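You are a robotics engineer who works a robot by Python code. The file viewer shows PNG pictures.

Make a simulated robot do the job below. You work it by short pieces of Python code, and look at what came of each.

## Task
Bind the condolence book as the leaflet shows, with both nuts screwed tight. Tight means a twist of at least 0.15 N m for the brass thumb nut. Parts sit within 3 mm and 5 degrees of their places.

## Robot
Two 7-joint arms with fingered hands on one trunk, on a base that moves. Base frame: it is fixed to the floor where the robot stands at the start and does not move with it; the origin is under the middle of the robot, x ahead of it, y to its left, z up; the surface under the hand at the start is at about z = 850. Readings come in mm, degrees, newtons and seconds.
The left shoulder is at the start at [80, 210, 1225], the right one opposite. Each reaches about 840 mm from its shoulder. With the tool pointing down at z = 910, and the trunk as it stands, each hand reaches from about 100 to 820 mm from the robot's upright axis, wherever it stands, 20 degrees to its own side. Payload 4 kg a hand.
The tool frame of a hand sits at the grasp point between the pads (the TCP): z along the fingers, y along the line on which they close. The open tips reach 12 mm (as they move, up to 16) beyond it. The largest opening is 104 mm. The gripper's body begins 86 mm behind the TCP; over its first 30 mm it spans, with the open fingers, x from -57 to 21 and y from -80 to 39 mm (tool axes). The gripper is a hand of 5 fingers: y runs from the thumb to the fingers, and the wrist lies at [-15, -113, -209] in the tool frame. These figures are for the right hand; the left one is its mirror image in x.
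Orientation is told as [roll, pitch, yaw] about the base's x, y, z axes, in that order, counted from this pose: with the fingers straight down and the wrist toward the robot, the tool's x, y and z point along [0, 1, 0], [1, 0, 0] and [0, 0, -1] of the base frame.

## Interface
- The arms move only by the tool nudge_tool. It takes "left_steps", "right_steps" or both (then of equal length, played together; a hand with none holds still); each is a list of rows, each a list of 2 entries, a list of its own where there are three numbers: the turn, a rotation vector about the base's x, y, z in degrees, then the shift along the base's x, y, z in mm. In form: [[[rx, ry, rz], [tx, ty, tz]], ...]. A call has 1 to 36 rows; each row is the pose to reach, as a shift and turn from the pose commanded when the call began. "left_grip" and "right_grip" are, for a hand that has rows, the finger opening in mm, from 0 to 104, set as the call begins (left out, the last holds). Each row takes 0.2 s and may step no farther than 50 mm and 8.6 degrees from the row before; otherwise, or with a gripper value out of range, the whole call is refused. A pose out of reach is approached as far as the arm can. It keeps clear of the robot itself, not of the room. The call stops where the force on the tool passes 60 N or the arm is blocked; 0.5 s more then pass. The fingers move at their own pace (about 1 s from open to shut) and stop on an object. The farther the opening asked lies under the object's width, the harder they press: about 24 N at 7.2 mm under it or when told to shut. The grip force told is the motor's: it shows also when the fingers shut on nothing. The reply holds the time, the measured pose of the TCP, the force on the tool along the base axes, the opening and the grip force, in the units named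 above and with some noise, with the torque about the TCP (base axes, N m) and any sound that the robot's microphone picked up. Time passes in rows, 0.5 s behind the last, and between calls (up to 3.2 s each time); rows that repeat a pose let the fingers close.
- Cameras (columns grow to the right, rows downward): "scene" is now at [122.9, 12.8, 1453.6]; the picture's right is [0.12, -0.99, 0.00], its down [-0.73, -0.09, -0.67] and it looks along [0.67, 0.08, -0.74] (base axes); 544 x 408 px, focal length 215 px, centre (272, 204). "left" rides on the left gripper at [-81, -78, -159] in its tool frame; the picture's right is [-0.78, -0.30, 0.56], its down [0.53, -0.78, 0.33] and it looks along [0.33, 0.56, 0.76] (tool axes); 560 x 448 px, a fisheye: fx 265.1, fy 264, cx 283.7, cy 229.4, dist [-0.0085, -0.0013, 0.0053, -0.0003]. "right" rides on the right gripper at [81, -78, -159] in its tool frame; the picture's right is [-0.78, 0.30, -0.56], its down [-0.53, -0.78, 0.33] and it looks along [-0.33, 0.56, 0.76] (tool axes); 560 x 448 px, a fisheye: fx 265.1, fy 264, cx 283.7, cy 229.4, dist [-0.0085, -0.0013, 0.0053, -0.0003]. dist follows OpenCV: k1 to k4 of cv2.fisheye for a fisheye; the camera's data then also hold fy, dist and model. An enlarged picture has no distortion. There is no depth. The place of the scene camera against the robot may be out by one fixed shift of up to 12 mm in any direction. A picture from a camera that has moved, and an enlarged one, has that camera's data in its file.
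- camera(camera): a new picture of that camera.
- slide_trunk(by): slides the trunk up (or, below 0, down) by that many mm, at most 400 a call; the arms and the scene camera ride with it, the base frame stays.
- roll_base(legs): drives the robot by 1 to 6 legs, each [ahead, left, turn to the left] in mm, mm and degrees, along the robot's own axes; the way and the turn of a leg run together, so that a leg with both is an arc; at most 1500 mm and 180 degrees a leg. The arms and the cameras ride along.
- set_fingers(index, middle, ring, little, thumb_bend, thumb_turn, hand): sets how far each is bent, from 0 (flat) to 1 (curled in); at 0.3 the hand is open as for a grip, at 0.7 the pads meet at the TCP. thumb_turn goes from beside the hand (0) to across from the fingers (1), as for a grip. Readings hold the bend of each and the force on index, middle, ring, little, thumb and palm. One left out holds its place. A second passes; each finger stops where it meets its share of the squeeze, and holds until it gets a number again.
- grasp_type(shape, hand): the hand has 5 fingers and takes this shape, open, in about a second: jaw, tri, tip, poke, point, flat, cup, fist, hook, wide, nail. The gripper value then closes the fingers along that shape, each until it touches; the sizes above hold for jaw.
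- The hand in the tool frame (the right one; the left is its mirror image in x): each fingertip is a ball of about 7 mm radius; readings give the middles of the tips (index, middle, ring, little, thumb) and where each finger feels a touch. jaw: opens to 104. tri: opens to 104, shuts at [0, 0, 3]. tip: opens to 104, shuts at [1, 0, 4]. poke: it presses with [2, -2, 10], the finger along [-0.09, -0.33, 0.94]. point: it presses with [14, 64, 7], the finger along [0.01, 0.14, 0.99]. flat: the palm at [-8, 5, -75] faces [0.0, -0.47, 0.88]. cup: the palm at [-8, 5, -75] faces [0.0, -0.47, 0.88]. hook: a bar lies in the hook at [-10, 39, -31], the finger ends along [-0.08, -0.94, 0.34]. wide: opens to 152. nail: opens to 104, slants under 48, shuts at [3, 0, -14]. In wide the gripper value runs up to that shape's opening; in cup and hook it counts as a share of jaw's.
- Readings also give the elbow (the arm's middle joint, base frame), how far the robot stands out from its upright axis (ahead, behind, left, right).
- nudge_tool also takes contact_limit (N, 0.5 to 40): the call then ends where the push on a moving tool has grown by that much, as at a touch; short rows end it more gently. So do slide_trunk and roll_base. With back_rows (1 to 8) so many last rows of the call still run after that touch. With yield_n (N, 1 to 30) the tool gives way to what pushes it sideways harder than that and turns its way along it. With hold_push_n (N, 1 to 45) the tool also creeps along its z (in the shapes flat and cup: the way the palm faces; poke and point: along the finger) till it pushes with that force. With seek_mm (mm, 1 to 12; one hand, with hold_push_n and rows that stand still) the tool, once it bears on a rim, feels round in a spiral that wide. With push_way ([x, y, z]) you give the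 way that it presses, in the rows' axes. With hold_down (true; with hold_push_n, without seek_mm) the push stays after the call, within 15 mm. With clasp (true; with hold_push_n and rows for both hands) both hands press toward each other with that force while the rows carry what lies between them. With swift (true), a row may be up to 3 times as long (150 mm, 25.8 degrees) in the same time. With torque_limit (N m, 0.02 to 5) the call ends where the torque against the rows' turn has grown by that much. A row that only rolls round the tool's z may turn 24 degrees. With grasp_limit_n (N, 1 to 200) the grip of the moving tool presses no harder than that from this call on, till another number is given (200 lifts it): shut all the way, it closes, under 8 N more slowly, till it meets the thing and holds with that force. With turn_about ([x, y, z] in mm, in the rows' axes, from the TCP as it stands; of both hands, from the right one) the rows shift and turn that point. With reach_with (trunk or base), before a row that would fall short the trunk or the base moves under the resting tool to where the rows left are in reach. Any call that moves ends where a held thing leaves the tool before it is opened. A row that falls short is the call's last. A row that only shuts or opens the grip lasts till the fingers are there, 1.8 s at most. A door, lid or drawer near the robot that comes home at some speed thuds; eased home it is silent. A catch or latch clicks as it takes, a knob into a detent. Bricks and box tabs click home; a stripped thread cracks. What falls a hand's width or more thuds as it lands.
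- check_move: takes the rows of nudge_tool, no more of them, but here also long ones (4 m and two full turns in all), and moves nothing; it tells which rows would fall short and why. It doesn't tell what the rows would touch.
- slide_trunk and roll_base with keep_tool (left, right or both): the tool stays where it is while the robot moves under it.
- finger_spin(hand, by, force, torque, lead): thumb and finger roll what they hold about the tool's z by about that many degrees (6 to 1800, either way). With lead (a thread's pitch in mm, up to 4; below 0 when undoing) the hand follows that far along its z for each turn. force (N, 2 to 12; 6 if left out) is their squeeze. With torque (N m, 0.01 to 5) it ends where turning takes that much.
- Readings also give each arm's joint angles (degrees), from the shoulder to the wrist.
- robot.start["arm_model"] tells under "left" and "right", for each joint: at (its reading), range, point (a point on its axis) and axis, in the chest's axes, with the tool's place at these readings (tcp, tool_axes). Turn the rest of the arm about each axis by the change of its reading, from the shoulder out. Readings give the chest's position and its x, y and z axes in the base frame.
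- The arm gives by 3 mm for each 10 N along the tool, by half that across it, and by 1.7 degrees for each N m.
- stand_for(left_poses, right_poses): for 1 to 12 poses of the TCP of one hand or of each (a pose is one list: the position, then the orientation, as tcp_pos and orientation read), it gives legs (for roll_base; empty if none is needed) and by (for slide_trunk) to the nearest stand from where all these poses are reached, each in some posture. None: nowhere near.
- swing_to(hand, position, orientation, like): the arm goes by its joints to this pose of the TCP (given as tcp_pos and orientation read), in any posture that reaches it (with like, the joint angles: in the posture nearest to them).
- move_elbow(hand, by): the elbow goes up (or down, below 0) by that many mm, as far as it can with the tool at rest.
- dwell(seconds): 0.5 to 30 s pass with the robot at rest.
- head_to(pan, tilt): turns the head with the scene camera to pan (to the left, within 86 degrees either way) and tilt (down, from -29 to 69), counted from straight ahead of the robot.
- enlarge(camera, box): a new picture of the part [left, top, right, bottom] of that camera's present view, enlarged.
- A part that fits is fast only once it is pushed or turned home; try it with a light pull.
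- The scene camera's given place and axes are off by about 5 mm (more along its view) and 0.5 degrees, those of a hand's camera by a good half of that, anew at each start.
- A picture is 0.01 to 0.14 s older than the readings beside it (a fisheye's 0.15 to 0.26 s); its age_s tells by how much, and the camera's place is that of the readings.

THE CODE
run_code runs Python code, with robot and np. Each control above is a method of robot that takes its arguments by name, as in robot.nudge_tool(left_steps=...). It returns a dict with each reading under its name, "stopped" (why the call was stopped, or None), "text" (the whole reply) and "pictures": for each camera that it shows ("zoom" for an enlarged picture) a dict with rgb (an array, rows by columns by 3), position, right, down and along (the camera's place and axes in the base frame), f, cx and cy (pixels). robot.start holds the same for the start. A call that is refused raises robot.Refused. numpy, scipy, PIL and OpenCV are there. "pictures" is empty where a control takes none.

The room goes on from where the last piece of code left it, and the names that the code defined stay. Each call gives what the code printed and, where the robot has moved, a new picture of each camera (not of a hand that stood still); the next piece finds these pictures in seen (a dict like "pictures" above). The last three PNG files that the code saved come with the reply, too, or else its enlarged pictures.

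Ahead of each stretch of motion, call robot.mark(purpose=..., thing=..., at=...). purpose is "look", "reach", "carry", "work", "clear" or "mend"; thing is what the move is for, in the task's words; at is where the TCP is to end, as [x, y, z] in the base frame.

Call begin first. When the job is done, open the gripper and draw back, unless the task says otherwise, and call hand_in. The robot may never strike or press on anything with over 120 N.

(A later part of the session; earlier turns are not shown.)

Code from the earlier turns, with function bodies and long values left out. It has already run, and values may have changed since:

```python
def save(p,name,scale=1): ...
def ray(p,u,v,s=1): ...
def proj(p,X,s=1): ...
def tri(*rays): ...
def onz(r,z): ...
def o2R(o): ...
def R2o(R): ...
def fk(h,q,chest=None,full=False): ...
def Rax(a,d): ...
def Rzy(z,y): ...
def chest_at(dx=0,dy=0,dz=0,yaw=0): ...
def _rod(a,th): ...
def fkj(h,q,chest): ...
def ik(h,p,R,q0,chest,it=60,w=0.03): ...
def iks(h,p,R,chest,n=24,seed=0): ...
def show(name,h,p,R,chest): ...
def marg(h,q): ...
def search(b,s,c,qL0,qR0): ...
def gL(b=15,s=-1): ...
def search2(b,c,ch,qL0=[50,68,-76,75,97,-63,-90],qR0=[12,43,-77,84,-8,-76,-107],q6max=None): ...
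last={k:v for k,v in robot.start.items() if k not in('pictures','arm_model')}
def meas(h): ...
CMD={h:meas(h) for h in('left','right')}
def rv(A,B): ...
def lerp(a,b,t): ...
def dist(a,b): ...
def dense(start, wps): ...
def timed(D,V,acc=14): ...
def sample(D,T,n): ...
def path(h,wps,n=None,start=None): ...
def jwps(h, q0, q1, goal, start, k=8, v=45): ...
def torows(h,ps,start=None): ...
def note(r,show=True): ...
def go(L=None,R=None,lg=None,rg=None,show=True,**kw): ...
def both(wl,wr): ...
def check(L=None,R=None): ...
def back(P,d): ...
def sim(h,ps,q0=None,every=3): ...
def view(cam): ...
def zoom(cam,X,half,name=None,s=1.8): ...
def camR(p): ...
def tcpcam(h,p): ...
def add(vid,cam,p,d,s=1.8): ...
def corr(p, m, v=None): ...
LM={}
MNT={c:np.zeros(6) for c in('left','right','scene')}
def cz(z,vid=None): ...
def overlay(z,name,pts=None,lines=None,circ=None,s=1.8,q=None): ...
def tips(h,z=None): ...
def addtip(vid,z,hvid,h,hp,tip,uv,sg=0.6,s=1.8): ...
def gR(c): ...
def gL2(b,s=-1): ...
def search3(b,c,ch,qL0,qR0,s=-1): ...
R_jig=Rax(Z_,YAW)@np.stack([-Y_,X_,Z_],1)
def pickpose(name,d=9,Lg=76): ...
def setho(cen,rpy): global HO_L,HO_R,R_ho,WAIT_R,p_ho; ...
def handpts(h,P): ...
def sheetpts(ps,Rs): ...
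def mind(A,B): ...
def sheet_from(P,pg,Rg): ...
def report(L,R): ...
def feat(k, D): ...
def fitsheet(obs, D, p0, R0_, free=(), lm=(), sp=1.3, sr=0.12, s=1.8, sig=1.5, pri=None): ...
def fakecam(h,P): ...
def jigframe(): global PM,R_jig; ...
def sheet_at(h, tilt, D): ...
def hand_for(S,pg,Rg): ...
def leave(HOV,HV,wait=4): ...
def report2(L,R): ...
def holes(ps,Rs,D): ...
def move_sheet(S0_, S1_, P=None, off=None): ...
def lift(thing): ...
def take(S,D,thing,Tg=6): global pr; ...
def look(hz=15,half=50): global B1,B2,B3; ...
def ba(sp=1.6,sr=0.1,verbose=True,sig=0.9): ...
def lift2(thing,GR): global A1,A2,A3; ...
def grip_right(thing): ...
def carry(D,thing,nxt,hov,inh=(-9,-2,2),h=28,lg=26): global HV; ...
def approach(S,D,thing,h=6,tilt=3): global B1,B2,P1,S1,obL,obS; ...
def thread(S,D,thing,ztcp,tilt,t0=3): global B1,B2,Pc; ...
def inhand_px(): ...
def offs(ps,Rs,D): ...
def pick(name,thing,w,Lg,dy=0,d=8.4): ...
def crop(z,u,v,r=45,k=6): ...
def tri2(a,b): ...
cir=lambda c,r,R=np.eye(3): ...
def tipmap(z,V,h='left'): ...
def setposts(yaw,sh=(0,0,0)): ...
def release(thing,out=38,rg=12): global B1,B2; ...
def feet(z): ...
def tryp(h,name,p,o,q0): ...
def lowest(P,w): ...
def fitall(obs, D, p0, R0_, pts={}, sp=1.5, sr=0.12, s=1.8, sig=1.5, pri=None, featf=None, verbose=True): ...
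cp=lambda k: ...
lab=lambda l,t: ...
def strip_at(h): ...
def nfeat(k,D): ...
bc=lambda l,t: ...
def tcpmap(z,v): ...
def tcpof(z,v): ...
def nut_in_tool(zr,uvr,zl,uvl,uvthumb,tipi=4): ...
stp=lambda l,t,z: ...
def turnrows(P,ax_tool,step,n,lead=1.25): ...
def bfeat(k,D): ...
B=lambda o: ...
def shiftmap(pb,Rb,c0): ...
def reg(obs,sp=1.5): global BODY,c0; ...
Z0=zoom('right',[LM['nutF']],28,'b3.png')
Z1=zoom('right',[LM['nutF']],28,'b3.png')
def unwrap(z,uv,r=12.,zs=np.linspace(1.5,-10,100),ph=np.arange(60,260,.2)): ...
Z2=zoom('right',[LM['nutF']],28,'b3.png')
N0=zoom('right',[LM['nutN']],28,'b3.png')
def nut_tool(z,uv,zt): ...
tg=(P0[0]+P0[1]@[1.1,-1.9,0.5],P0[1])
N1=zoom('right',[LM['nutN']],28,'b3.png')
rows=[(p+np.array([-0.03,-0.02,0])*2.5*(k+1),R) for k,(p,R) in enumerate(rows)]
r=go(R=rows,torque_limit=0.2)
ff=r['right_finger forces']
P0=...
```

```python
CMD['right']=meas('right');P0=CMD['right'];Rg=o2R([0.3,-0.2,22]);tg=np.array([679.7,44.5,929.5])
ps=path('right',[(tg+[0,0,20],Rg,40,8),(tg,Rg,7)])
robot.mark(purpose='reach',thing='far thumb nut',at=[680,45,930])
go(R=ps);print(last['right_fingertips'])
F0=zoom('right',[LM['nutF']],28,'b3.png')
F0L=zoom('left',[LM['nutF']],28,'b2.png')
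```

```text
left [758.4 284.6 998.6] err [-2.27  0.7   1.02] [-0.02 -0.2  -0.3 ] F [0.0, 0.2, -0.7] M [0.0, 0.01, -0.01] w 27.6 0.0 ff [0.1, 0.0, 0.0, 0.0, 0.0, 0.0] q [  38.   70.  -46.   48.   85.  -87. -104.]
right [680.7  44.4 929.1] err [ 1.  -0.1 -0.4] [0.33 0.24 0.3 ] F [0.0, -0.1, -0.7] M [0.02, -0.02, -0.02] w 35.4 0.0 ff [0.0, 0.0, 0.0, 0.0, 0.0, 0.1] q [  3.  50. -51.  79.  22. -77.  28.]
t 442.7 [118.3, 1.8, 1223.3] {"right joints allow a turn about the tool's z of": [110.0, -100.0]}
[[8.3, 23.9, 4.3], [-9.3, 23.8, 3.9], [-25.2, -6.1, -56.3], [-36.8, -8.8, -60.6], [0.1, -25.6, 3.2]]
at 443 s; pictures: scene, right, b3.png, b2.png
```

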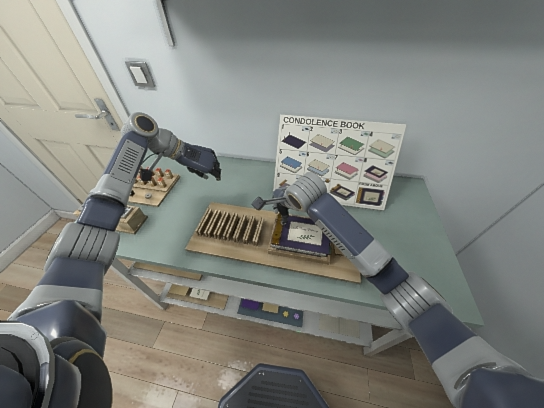

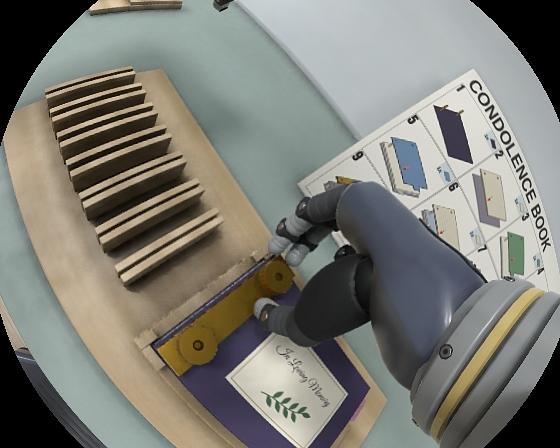

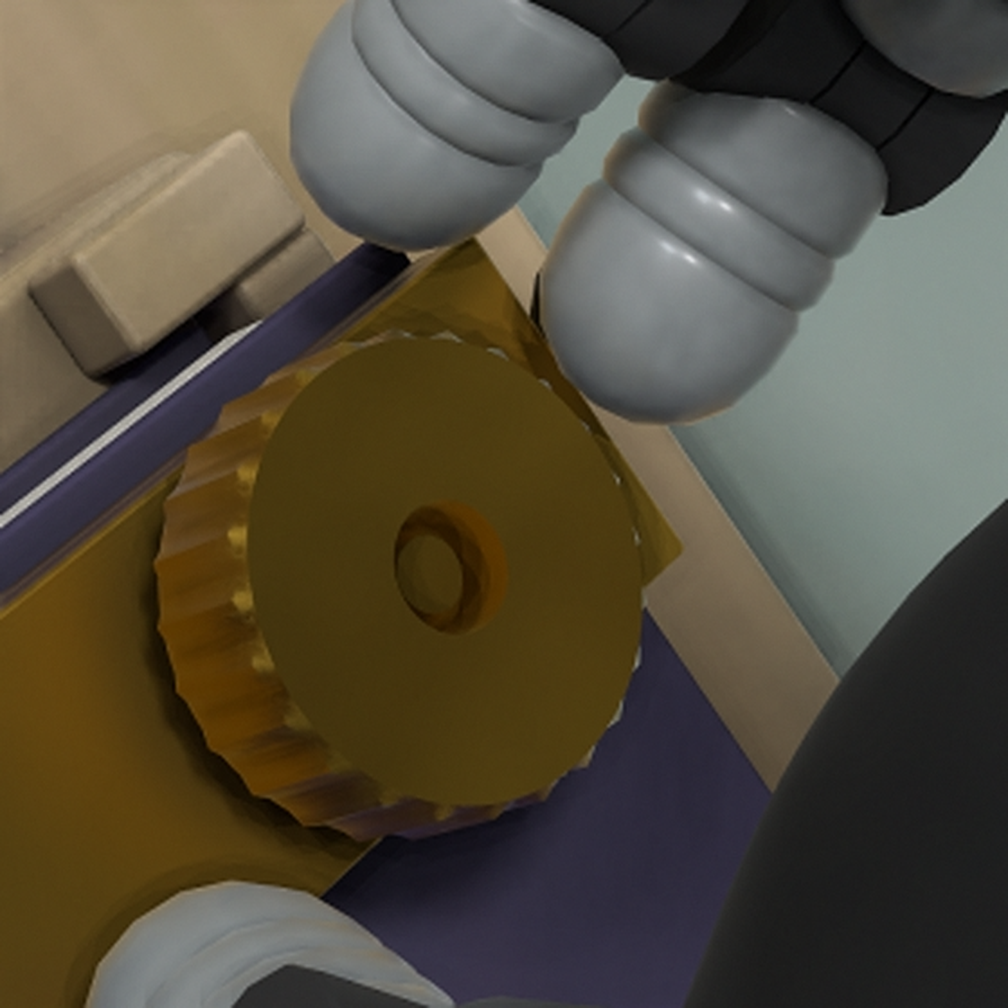

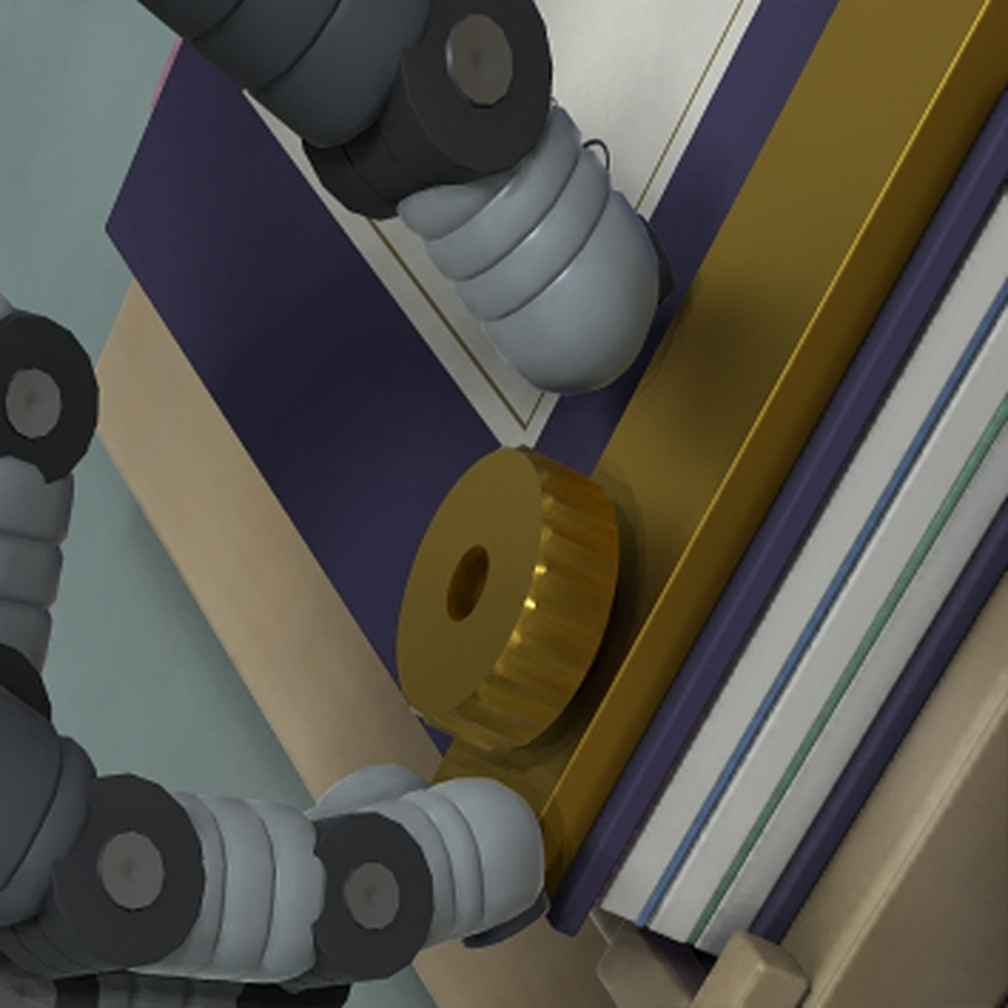

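```python
n=nut_tool(F0,(451,567),-0.7);print(n)
P0=CMD['right'];e=n-np.array([0.5,1.0,-0.7]);tg=(P0[0]+P0[1]@e,P0[1])
robot.mark(purpose='work',thing='far thumb nut',at=[float(round(x)) for x in meas('right')[0]+tg[0]-P0[0]])
r=go(R=[tg]*3,rg=10.5);print(last['right_fingertips'],last['right_touch'],last.get('right_mean force'))
t=r['right_touch']
if t[0] and t[1] and t[4] and np.linalg.norm(r['right_mean force'])<3:
    rows=turnrows(CMD['right'],np.array([0.3,0.9,0]),2.5,14,lead=0.3)
    rows=[(p+np.array([-0.03,-0.02,0])*2.5*(k+1),R) for k,(p,R) in enumerate(rows)]
    r=go(R=rows,torque_limit=0.2);print(last['right_orientation'],last['right_fingertips'],last['right_touch'])
    rF=r
F2=zoom('right',[LM['nutF']],28,'b3.png')
F2L=zoom('left',[LM['nutF']],28,'b2.png')
```

```text
[ 0.04  0.58 -0.7 ]
left [ 759.1  285.6 1000.2] err [-1.57  1.7   2.62] [ 0.01  0.1  -0.3 ] F [0.2, 0.1, 0.2] M [-0.01, -0.01, 0.02] w 27.6 0.1 ff [0.0, 0.0, 0.0, 0.0, 0.0, 0.0] q [  38.   70.  -46.   48.   85.  -87. -104.]
right [679.3  44.2 930.1] err [-0.19  0.29  0.6 ] [0.37 0.15 0.2 ] F [1.3, -1.1, 1.3] M [0.0, -0.01, 0.0] w 18.0 23.0 ff [9.7, 10.5, 0.0, 0.0, 14.8, 0.0] q [  4.  50. -51.  79.  22. -77.  28.]
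t 445.1 [118.4, 1.5, 1223.3] {'left_mean force': [-0.01, -0.19, -0.12], 'right_mean force': [0.81, -0.77, 0.42], 'right_touch': [[7.7, 12.9, 3.3], [-5.9, 11.5, 3.1], None, None, [0.6, -10.7, 3.0]], "right joints allow a turn about the tool's z of": [110.0, -100.0]}
[[9.2, 16.3, 3.8], [-8.6, 15.2, 3.6], [-25.0, -5.0, -64.9], [-36.4, -5.7, -69.7], [-0.2, -16.2, 2.0]] [[7.7, 12.9, 3.3], [-5.9, 11.5, 3.1], None, None, [0.6, -10.7, 3.0]] [0.81, -0.77, 0.42]
STOPPED stopped in row 10 (right hand): the torque grew by the amount asked; the commanded pose is now the measured one
left [ 759.2  285.8 1000.1] err [-1.47  1.9   2.52] [ 0.01  0.1  -0.3 ] F [-0.1, -0.4, 0.6] M [-0.02, -0.02, -0.01] w 27.6 0.0 ff [0.0, 0.0, 0.1, 0.0, 0.0, 0.1] q [  38.   70.  -46.   48.   85.  -87. -103.]
right [679.2  45.3 929.3] err [ 0.98  1.56 -0.17] [-0.22 -0.18 13.8 ] F [0.2, 0.9, 0.7] M [0.01, -0.02, 0.19] w 17.0 21.2 ff [12.5, 10.7, 0.1, 0.1, 19.1, 0.1] q [ -4.  50. -50.  77.   9. -87.  51.]
t 448.4 [119.6, 1.3, 1223.3] {'right_touch': [[6.6, 12.0, 4.1], [-6.9, 12.3, 4.8], None, None, [0.3, -10.1, 2.1]], "right joints allow a turn about the tool's z of": [90.0, -130.0], 'stopped in row 10 (right hand)': 'the torque grew by the amount asked; the commanded pose is now the measured one'}
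[0.1, -0.4, 0.8] [[8.9, 15.3, 3.6], [-9.1, 15.4, 3.8], [-25.0, -4.2, -65.6], [-36.8, -4.9, -71.8], [-0.7, -15.3, 2.0]] [[6.6, 12.0, 4.1], [-6.9, 12.3, 4.8], None, None, [0.3, -10.1, 2.1]]
at 448 s; pictures: scene, right, b3.png, b2.png
```

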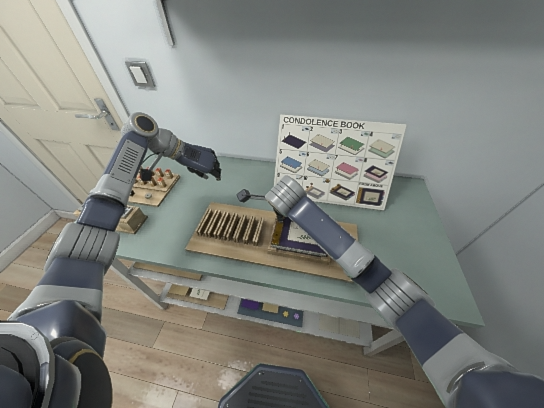

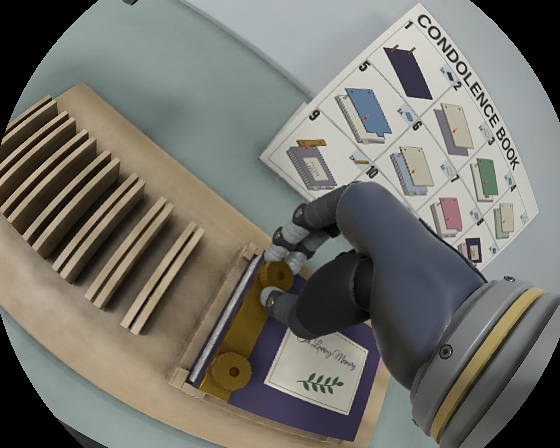

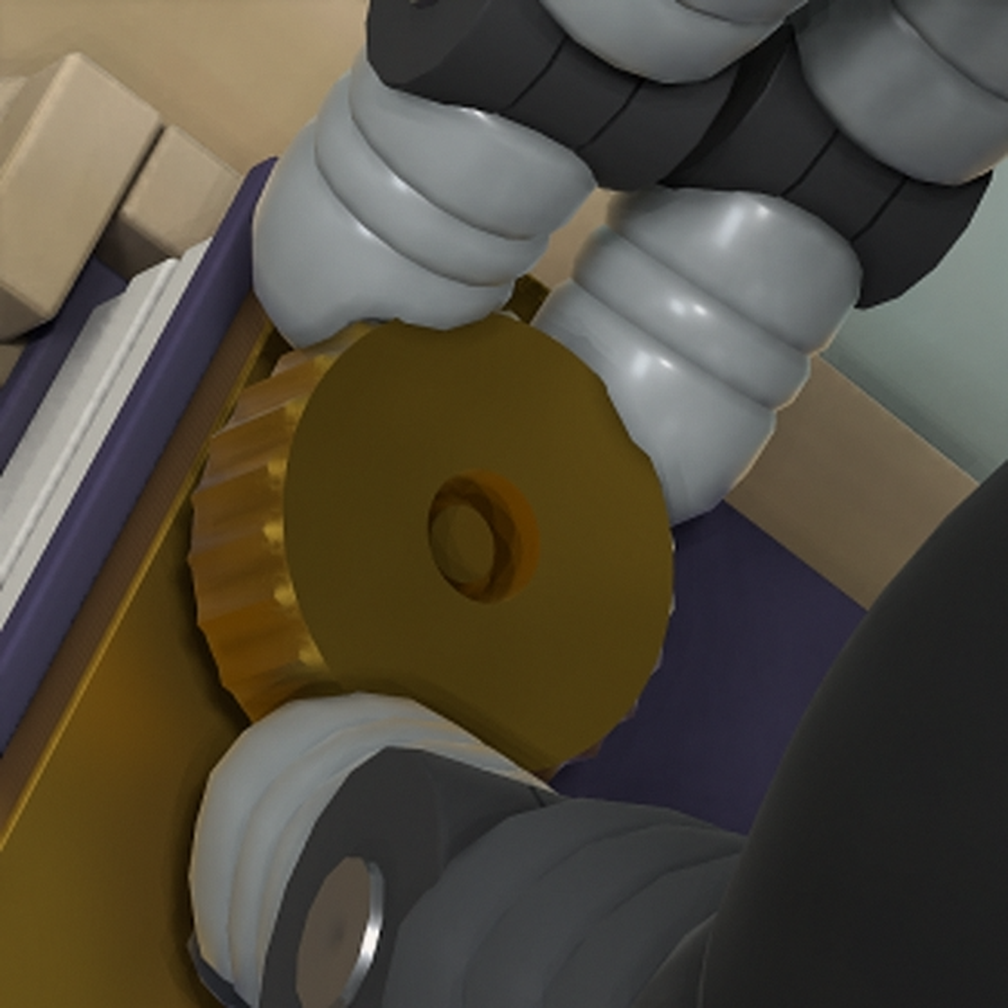

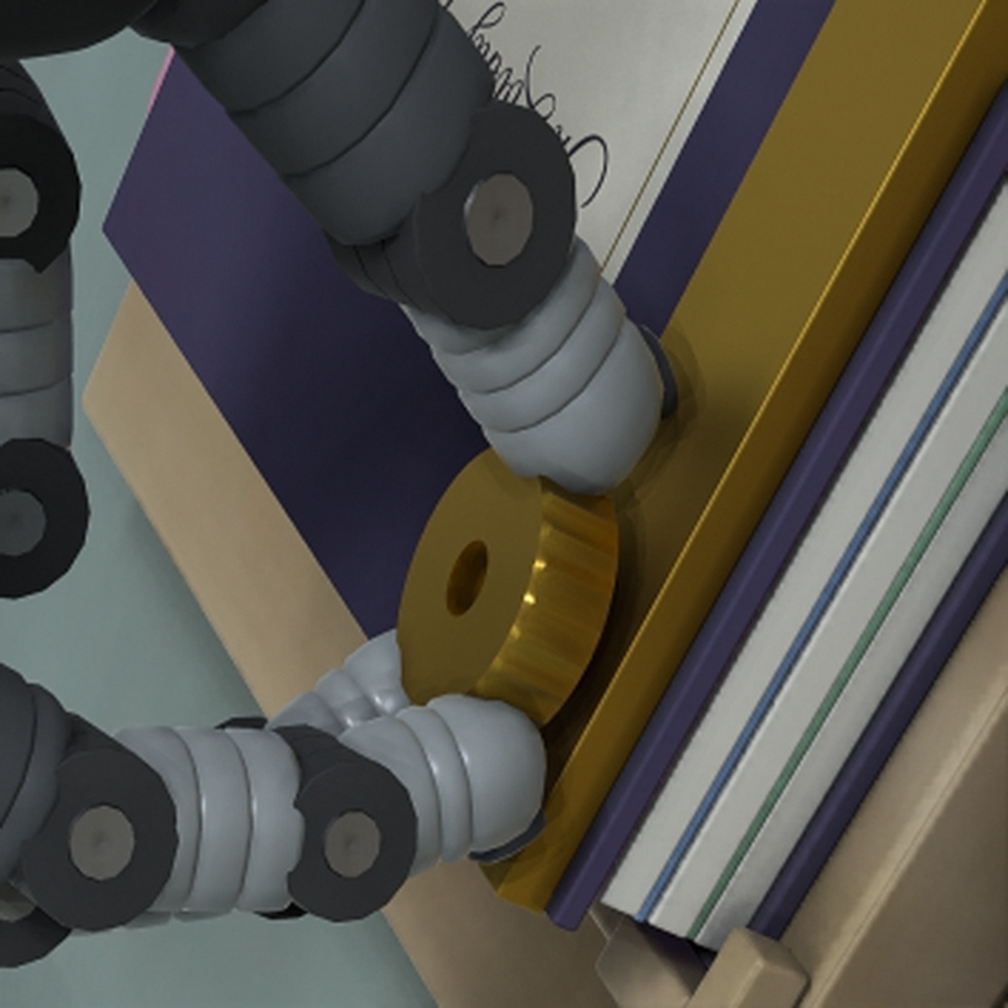

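```python
P0=CMD['right'];Rg=o2R([0,0,20]);tg=np.array([560.,-170,1060])
S0=(P0[0]+[0,0,1.0],P0[1])
ps=[S0]+path('right',[(P0[0]+[0,0,50],P0[1],20,22),(tg,Rg,42)],start=S0)
print(len(ps));print(np.round([p for p,R in ps[:6]]))
check(R=ps)
robot.mark(purpose='clear',thing='condolence book',at=[560,-170,1060])
go(R=ps,rg=45)
E1=zoom('scene',[LM['Csb'],LM['Cst'],LM['Cft'],LM['Cfb']],48,'e1.png')
E2=zoom('left',[LM['nutN'],LM['nutF']],52,'e2.png')
E3=zoom('right',[LM['Csb'],LM['Cst'],LM['Cft'],LM['Cfb']],85,'e3.png')
```

```text
12
[[ 679.   45.  930.]
 [ 679.   45.  940.]
 [ 679.   45.  958.]
 [ 675.   37.  980.]
 [ 659.    8.  993.]
 [ 641.  -24. 1005.]]
every row is in reach
right fingertips at the last pose, as now bent (base frame): [[570.0, -156.0, 1056.0], [577.0, -173.0, 1056.0], [564.0, -195.0, 1126.0], [567.0, -206.0, 1131.0], [545.0, -176.0, 1058.0]]
left [ 759.1  285.5 1000. ] err [-1.57  1.6   2.42] [ 0.01  0.1  -0.3 ] F [0.3, 0.3, 0.5] M [0.0, -0.01, 0.04] w 27.6 0.1 ff [0.0, 0.0, 0.1, 0.1, 0.0, 0.0] q [  38.   70.  -46.   48.   85.  -87. -104.]
right [ 559.  -170.2 1060.8] err [-1.  -0.2  0.8] [-0.07  0.19 -0.6 ] F [0.3, -0.8, 0.0] M [0.02, 0.0, 0.03] w 44.1 0.0 ff [0.1, 0.0, 0.1, 0.0, 0.1, 0.0] q [  39.   50.  -42.  120.   45. -110.   18.]
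t 451.3 [118.2, 1.2, 1224.3] {"right joints allow a turn about the tool's z of": [130.0, -200.0]}
at 451 s; pictures: scene, right, e1.png, e2.png, e3.png
```

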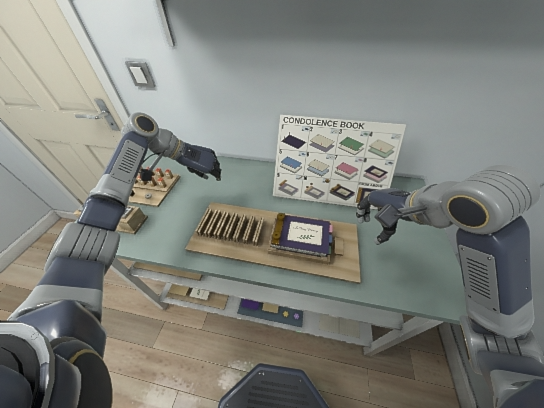

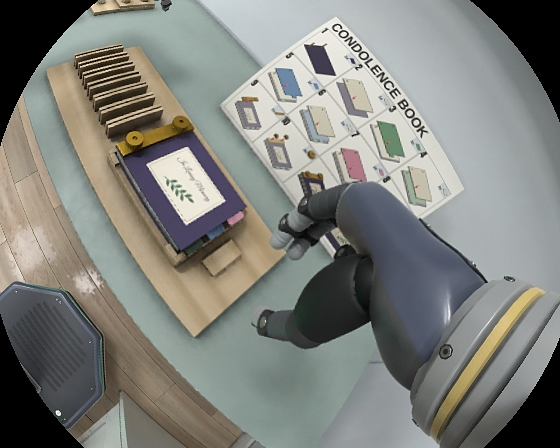

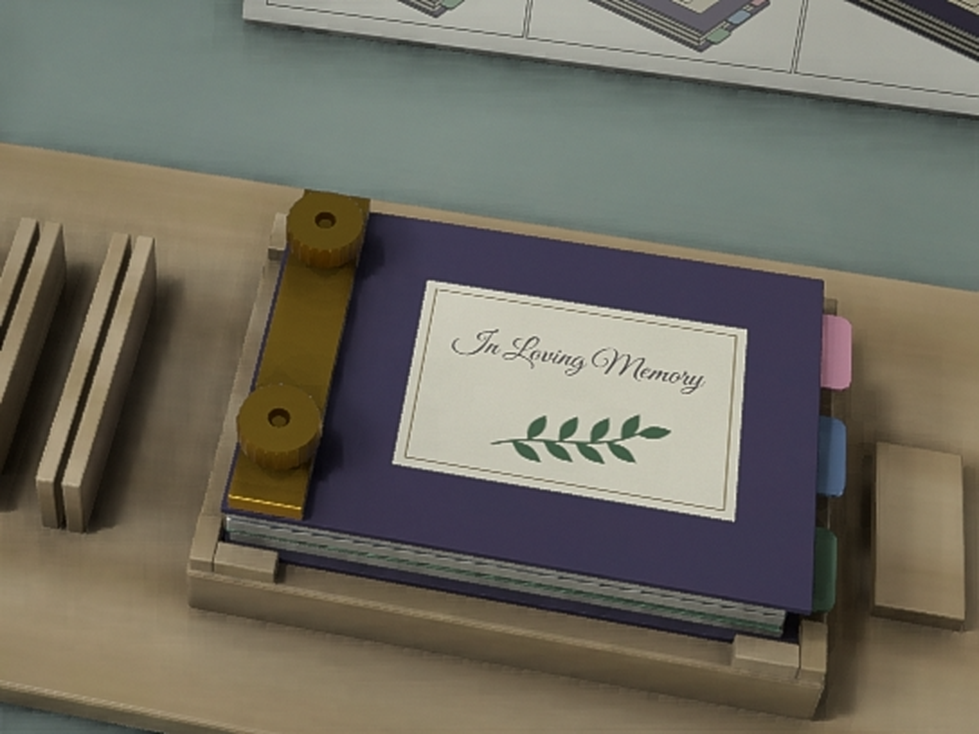

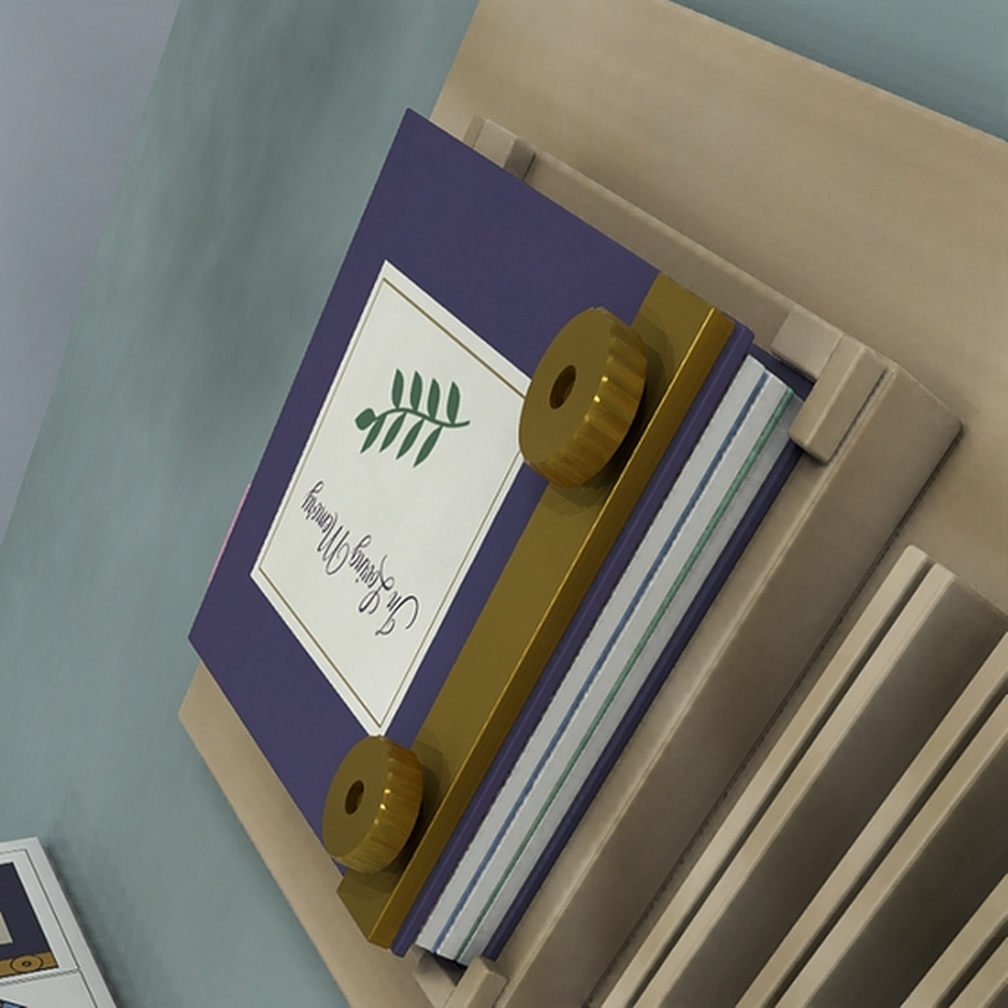

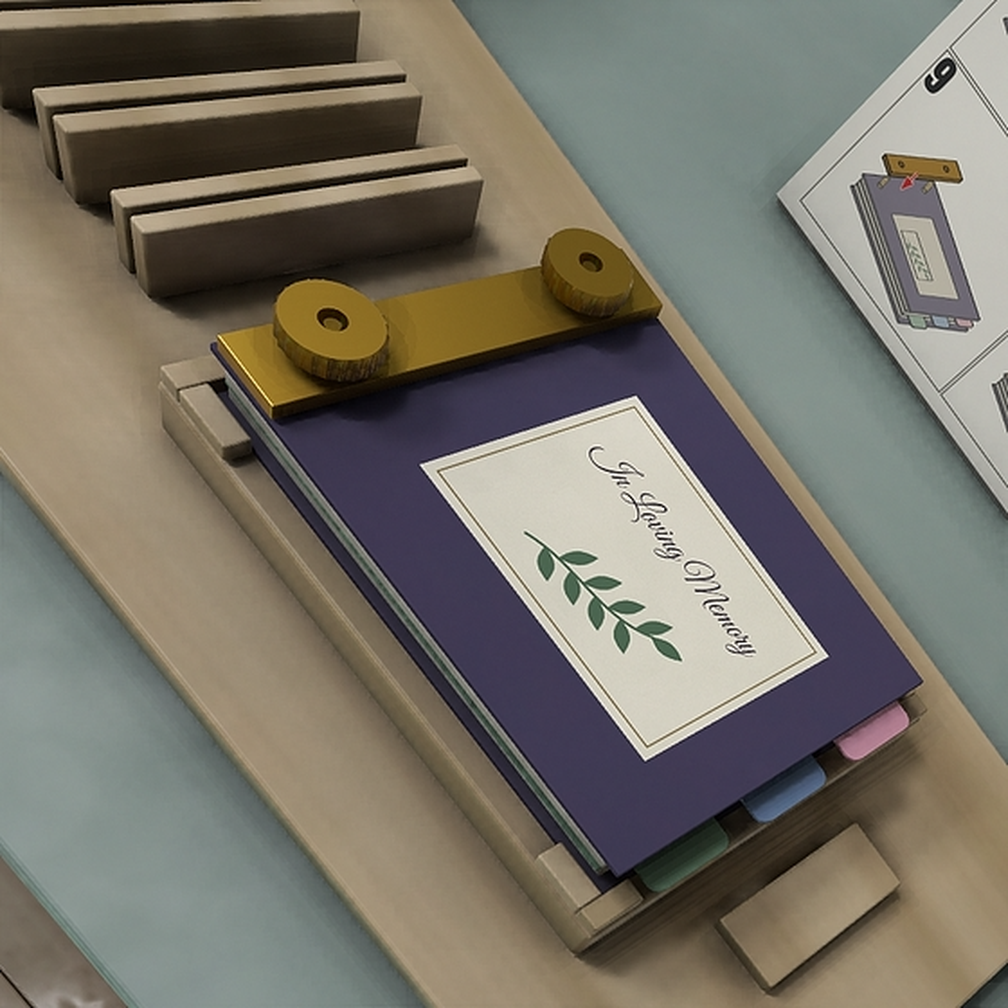

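```python
V=reg([(E1,{'nutN':(279,418),'nutF':(325,220),'Lsb':(392,464),'Lst':(427,281),'Lft':(747,329),'Lfb':(735,521),'Cft':(823,280),'Cfb':(812,611)}),
       (E2,{'nutN':(563,386),'nutF':(354,796),'Lft':(251,574),'Lfb':(385,260),'Cfb':(407,108),'Cft':(189,637)}),
       (E3,{'nutN':(332,319),'nutF':(591,262),'Lsb':(419,464),'Lst':(637,395),'Lft':(829,657),'Lfb':(646,761),'Cft':(921,679),'Cfb':(616,870)})])
print('nutN',LM['nutN'],'nutF',LM['nutF'])
J=lambda X:np.round((np.array(X)-PM)@R_jig,1)
for k in('Csb','Cst','Cft','Cfb','Ssb','Sfb','CFR'):print(k,J(LM[k]))
q1=corr(E1,MNT['scene'],V[0]);q3=corr(E3,MNT['right'],V[2])
for nm,q,uv,z in(('cover near fore',q3,(616,870),911.6),('cover far fore',q3,(921,679),911.6),('top page near fore',q3,(603,868),906.8),('green sheet near fore',q1,(783,627),896),('back cover near edge, fore end',q1,(732,640),890.3),('back cover near edge, spine end',q1,(282,556),890.3)):
    print(nm,J(onz(ray(q,*uv,1.8),z)))
z=robot.enlarge(camera='scene',box=[270,108,410,213])['pictures']['zoom'];save(z,'leaf.png',2.2)
z=robot.enlarge(camera='scene',box=[100,140,400,320])['pictures']['zoom'];save(z,'table.png',2)
save(robot.start['pictures']['scene'],'start.png',2)
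```

```text
rms 1.08 [('right', 'b_Cfb', [1.8, 2.8])] sd [1.04 1.25 0.2  0.05 0.05 0.11]
   scene [ 0.32 -0.07 -0.26  0.05  0.02 -0.14]
   left [-0.26 -1.59 -0.09  0.18 -0.07  0.02]
   right [-0.06  1.7   1.5   0.16 -0.01  0.14]
board [-0.96 -1.09 -0.02] [-0.03  0.   -0.  ]
nutN [604.54  52.08 930.44] nutF [679.31  46.1  930.49]
Csb [-12.8 -58.7 -16.6]
Cst [-12.8  58.8 -16.2]
Cft [155.6  58.5 -16.5]
Cfb [155.1 -59.5 -16.7]
Ssb [-10.7 -59.  -10.7]
Sfb [ 10.6 -58.5 -10.6]
CFR [154.7  58.5 -37.9]
cover near fore [154.2 -59.4 -16.6]
cover far fore [155.1  59.1 -16.6]
top page near fore [151.4 -60.2 -21.4]
green sheet near fore [149.9 -56.8 -32.2]
back cover near edge, fore end [136.7 -60.4 -37.9]
back cover near edge, spine end [  5.2 -58.5 -37.9]
at 451 s; pictures: leaf.png, table.png, start.png
```

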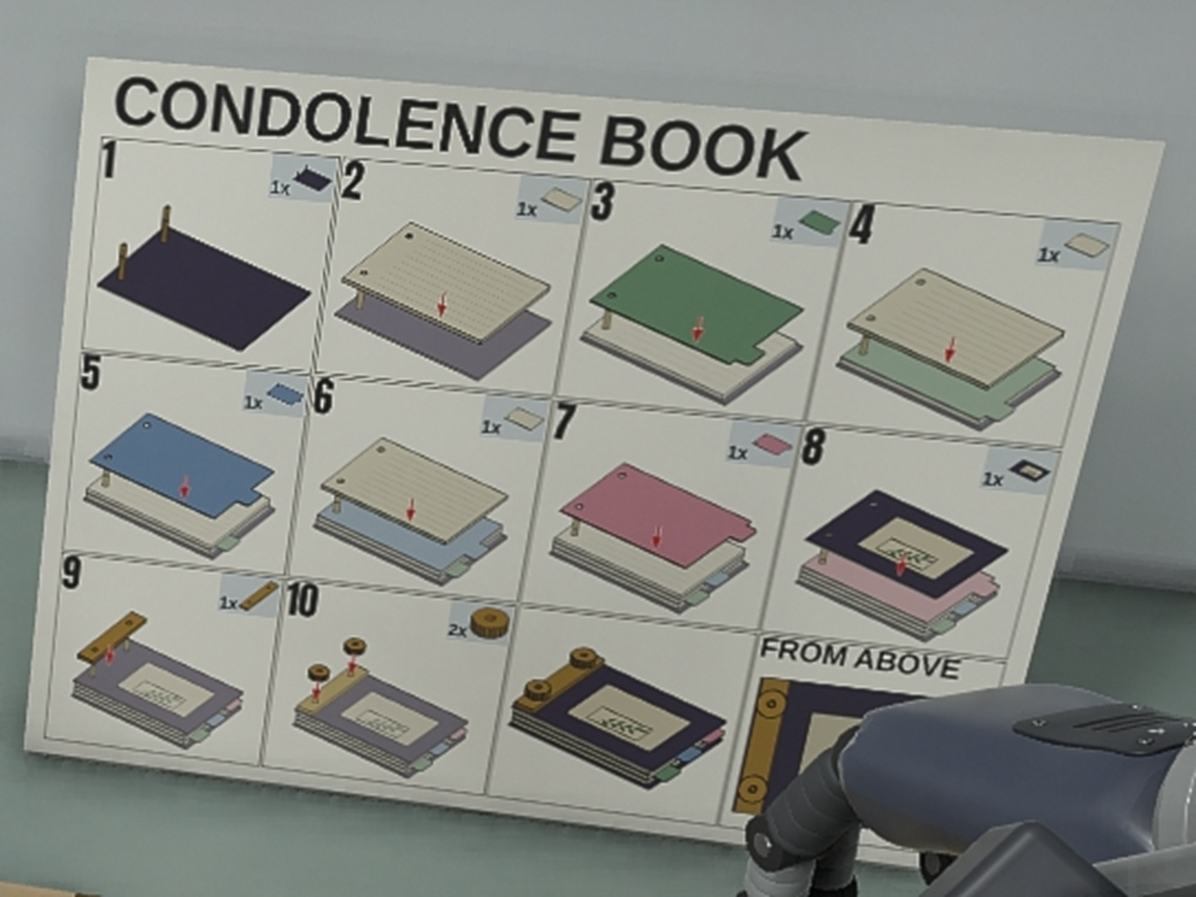

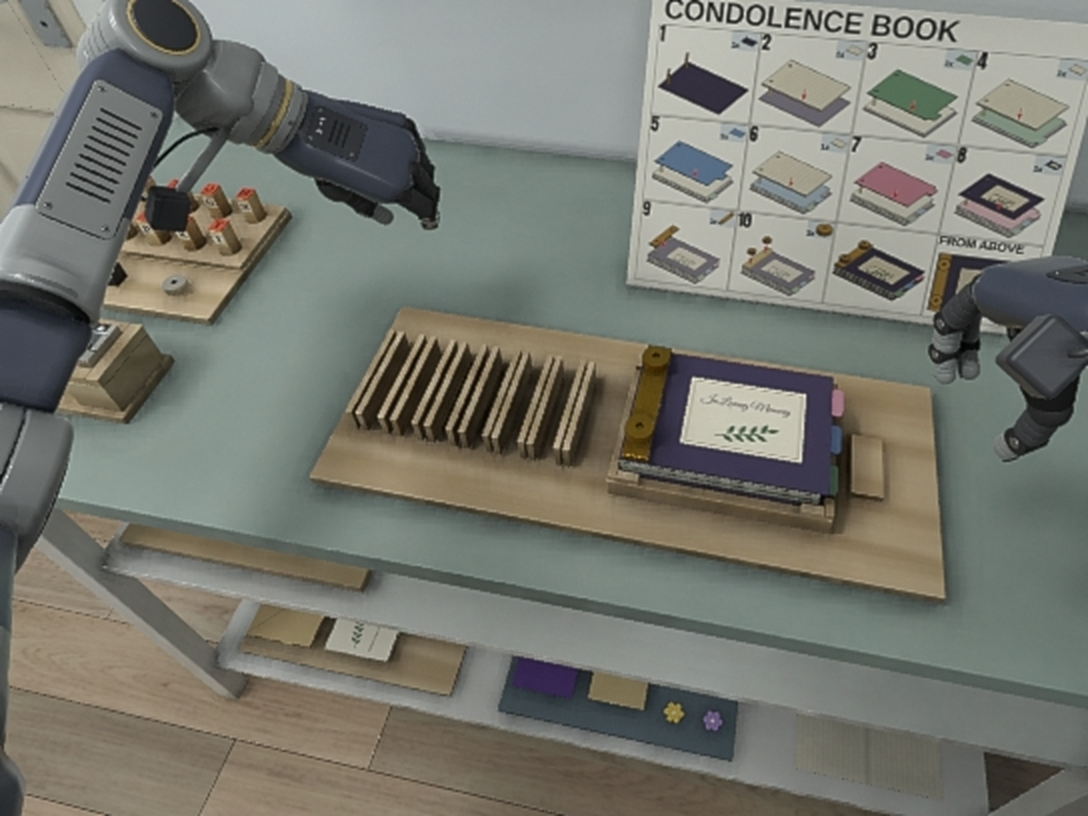

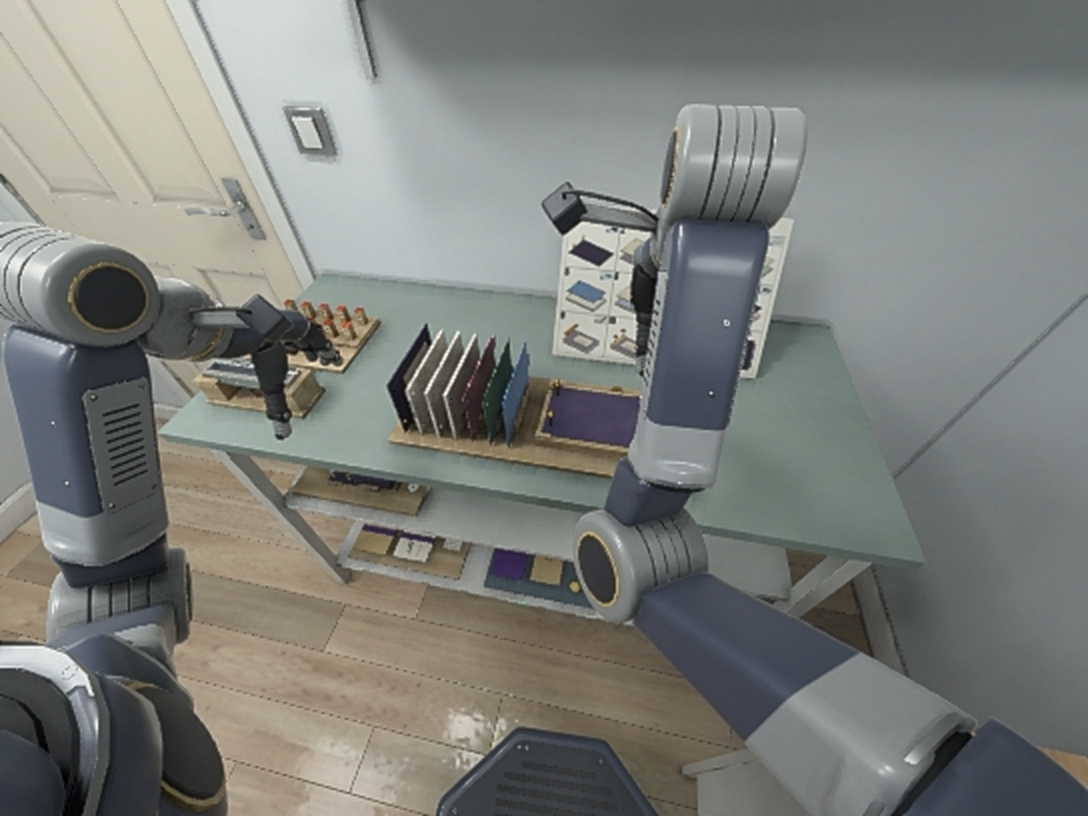

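```python
s=dict(robot.start['pictures']['scene']);s['cam']='scene';z['cam']='scene'
a=onz(ray(cz(s),389,438,2),865);b=onz(ray(cz(z),312,478,2),865)
a2=onz(ray(cz(s),610,472,2),865);b2=onz(ray(cz(z),945,596,2),865)
print(a,b,np.linalg.norm(b-a),'turn',np.degrees(np.arctan2(*(b2-b)[[1,0]])-np.arctan2(*(a2-a)[[1,0]])))
```

```text
[568.2  354.14 865.  ] [561.84 334.53 865.  ] 20.6131379862086 turn -0.6499600373809751
at 451 s; pictures: none, as the robot has not moved
```

Request:
hand_in()

```text
Handed in.
```

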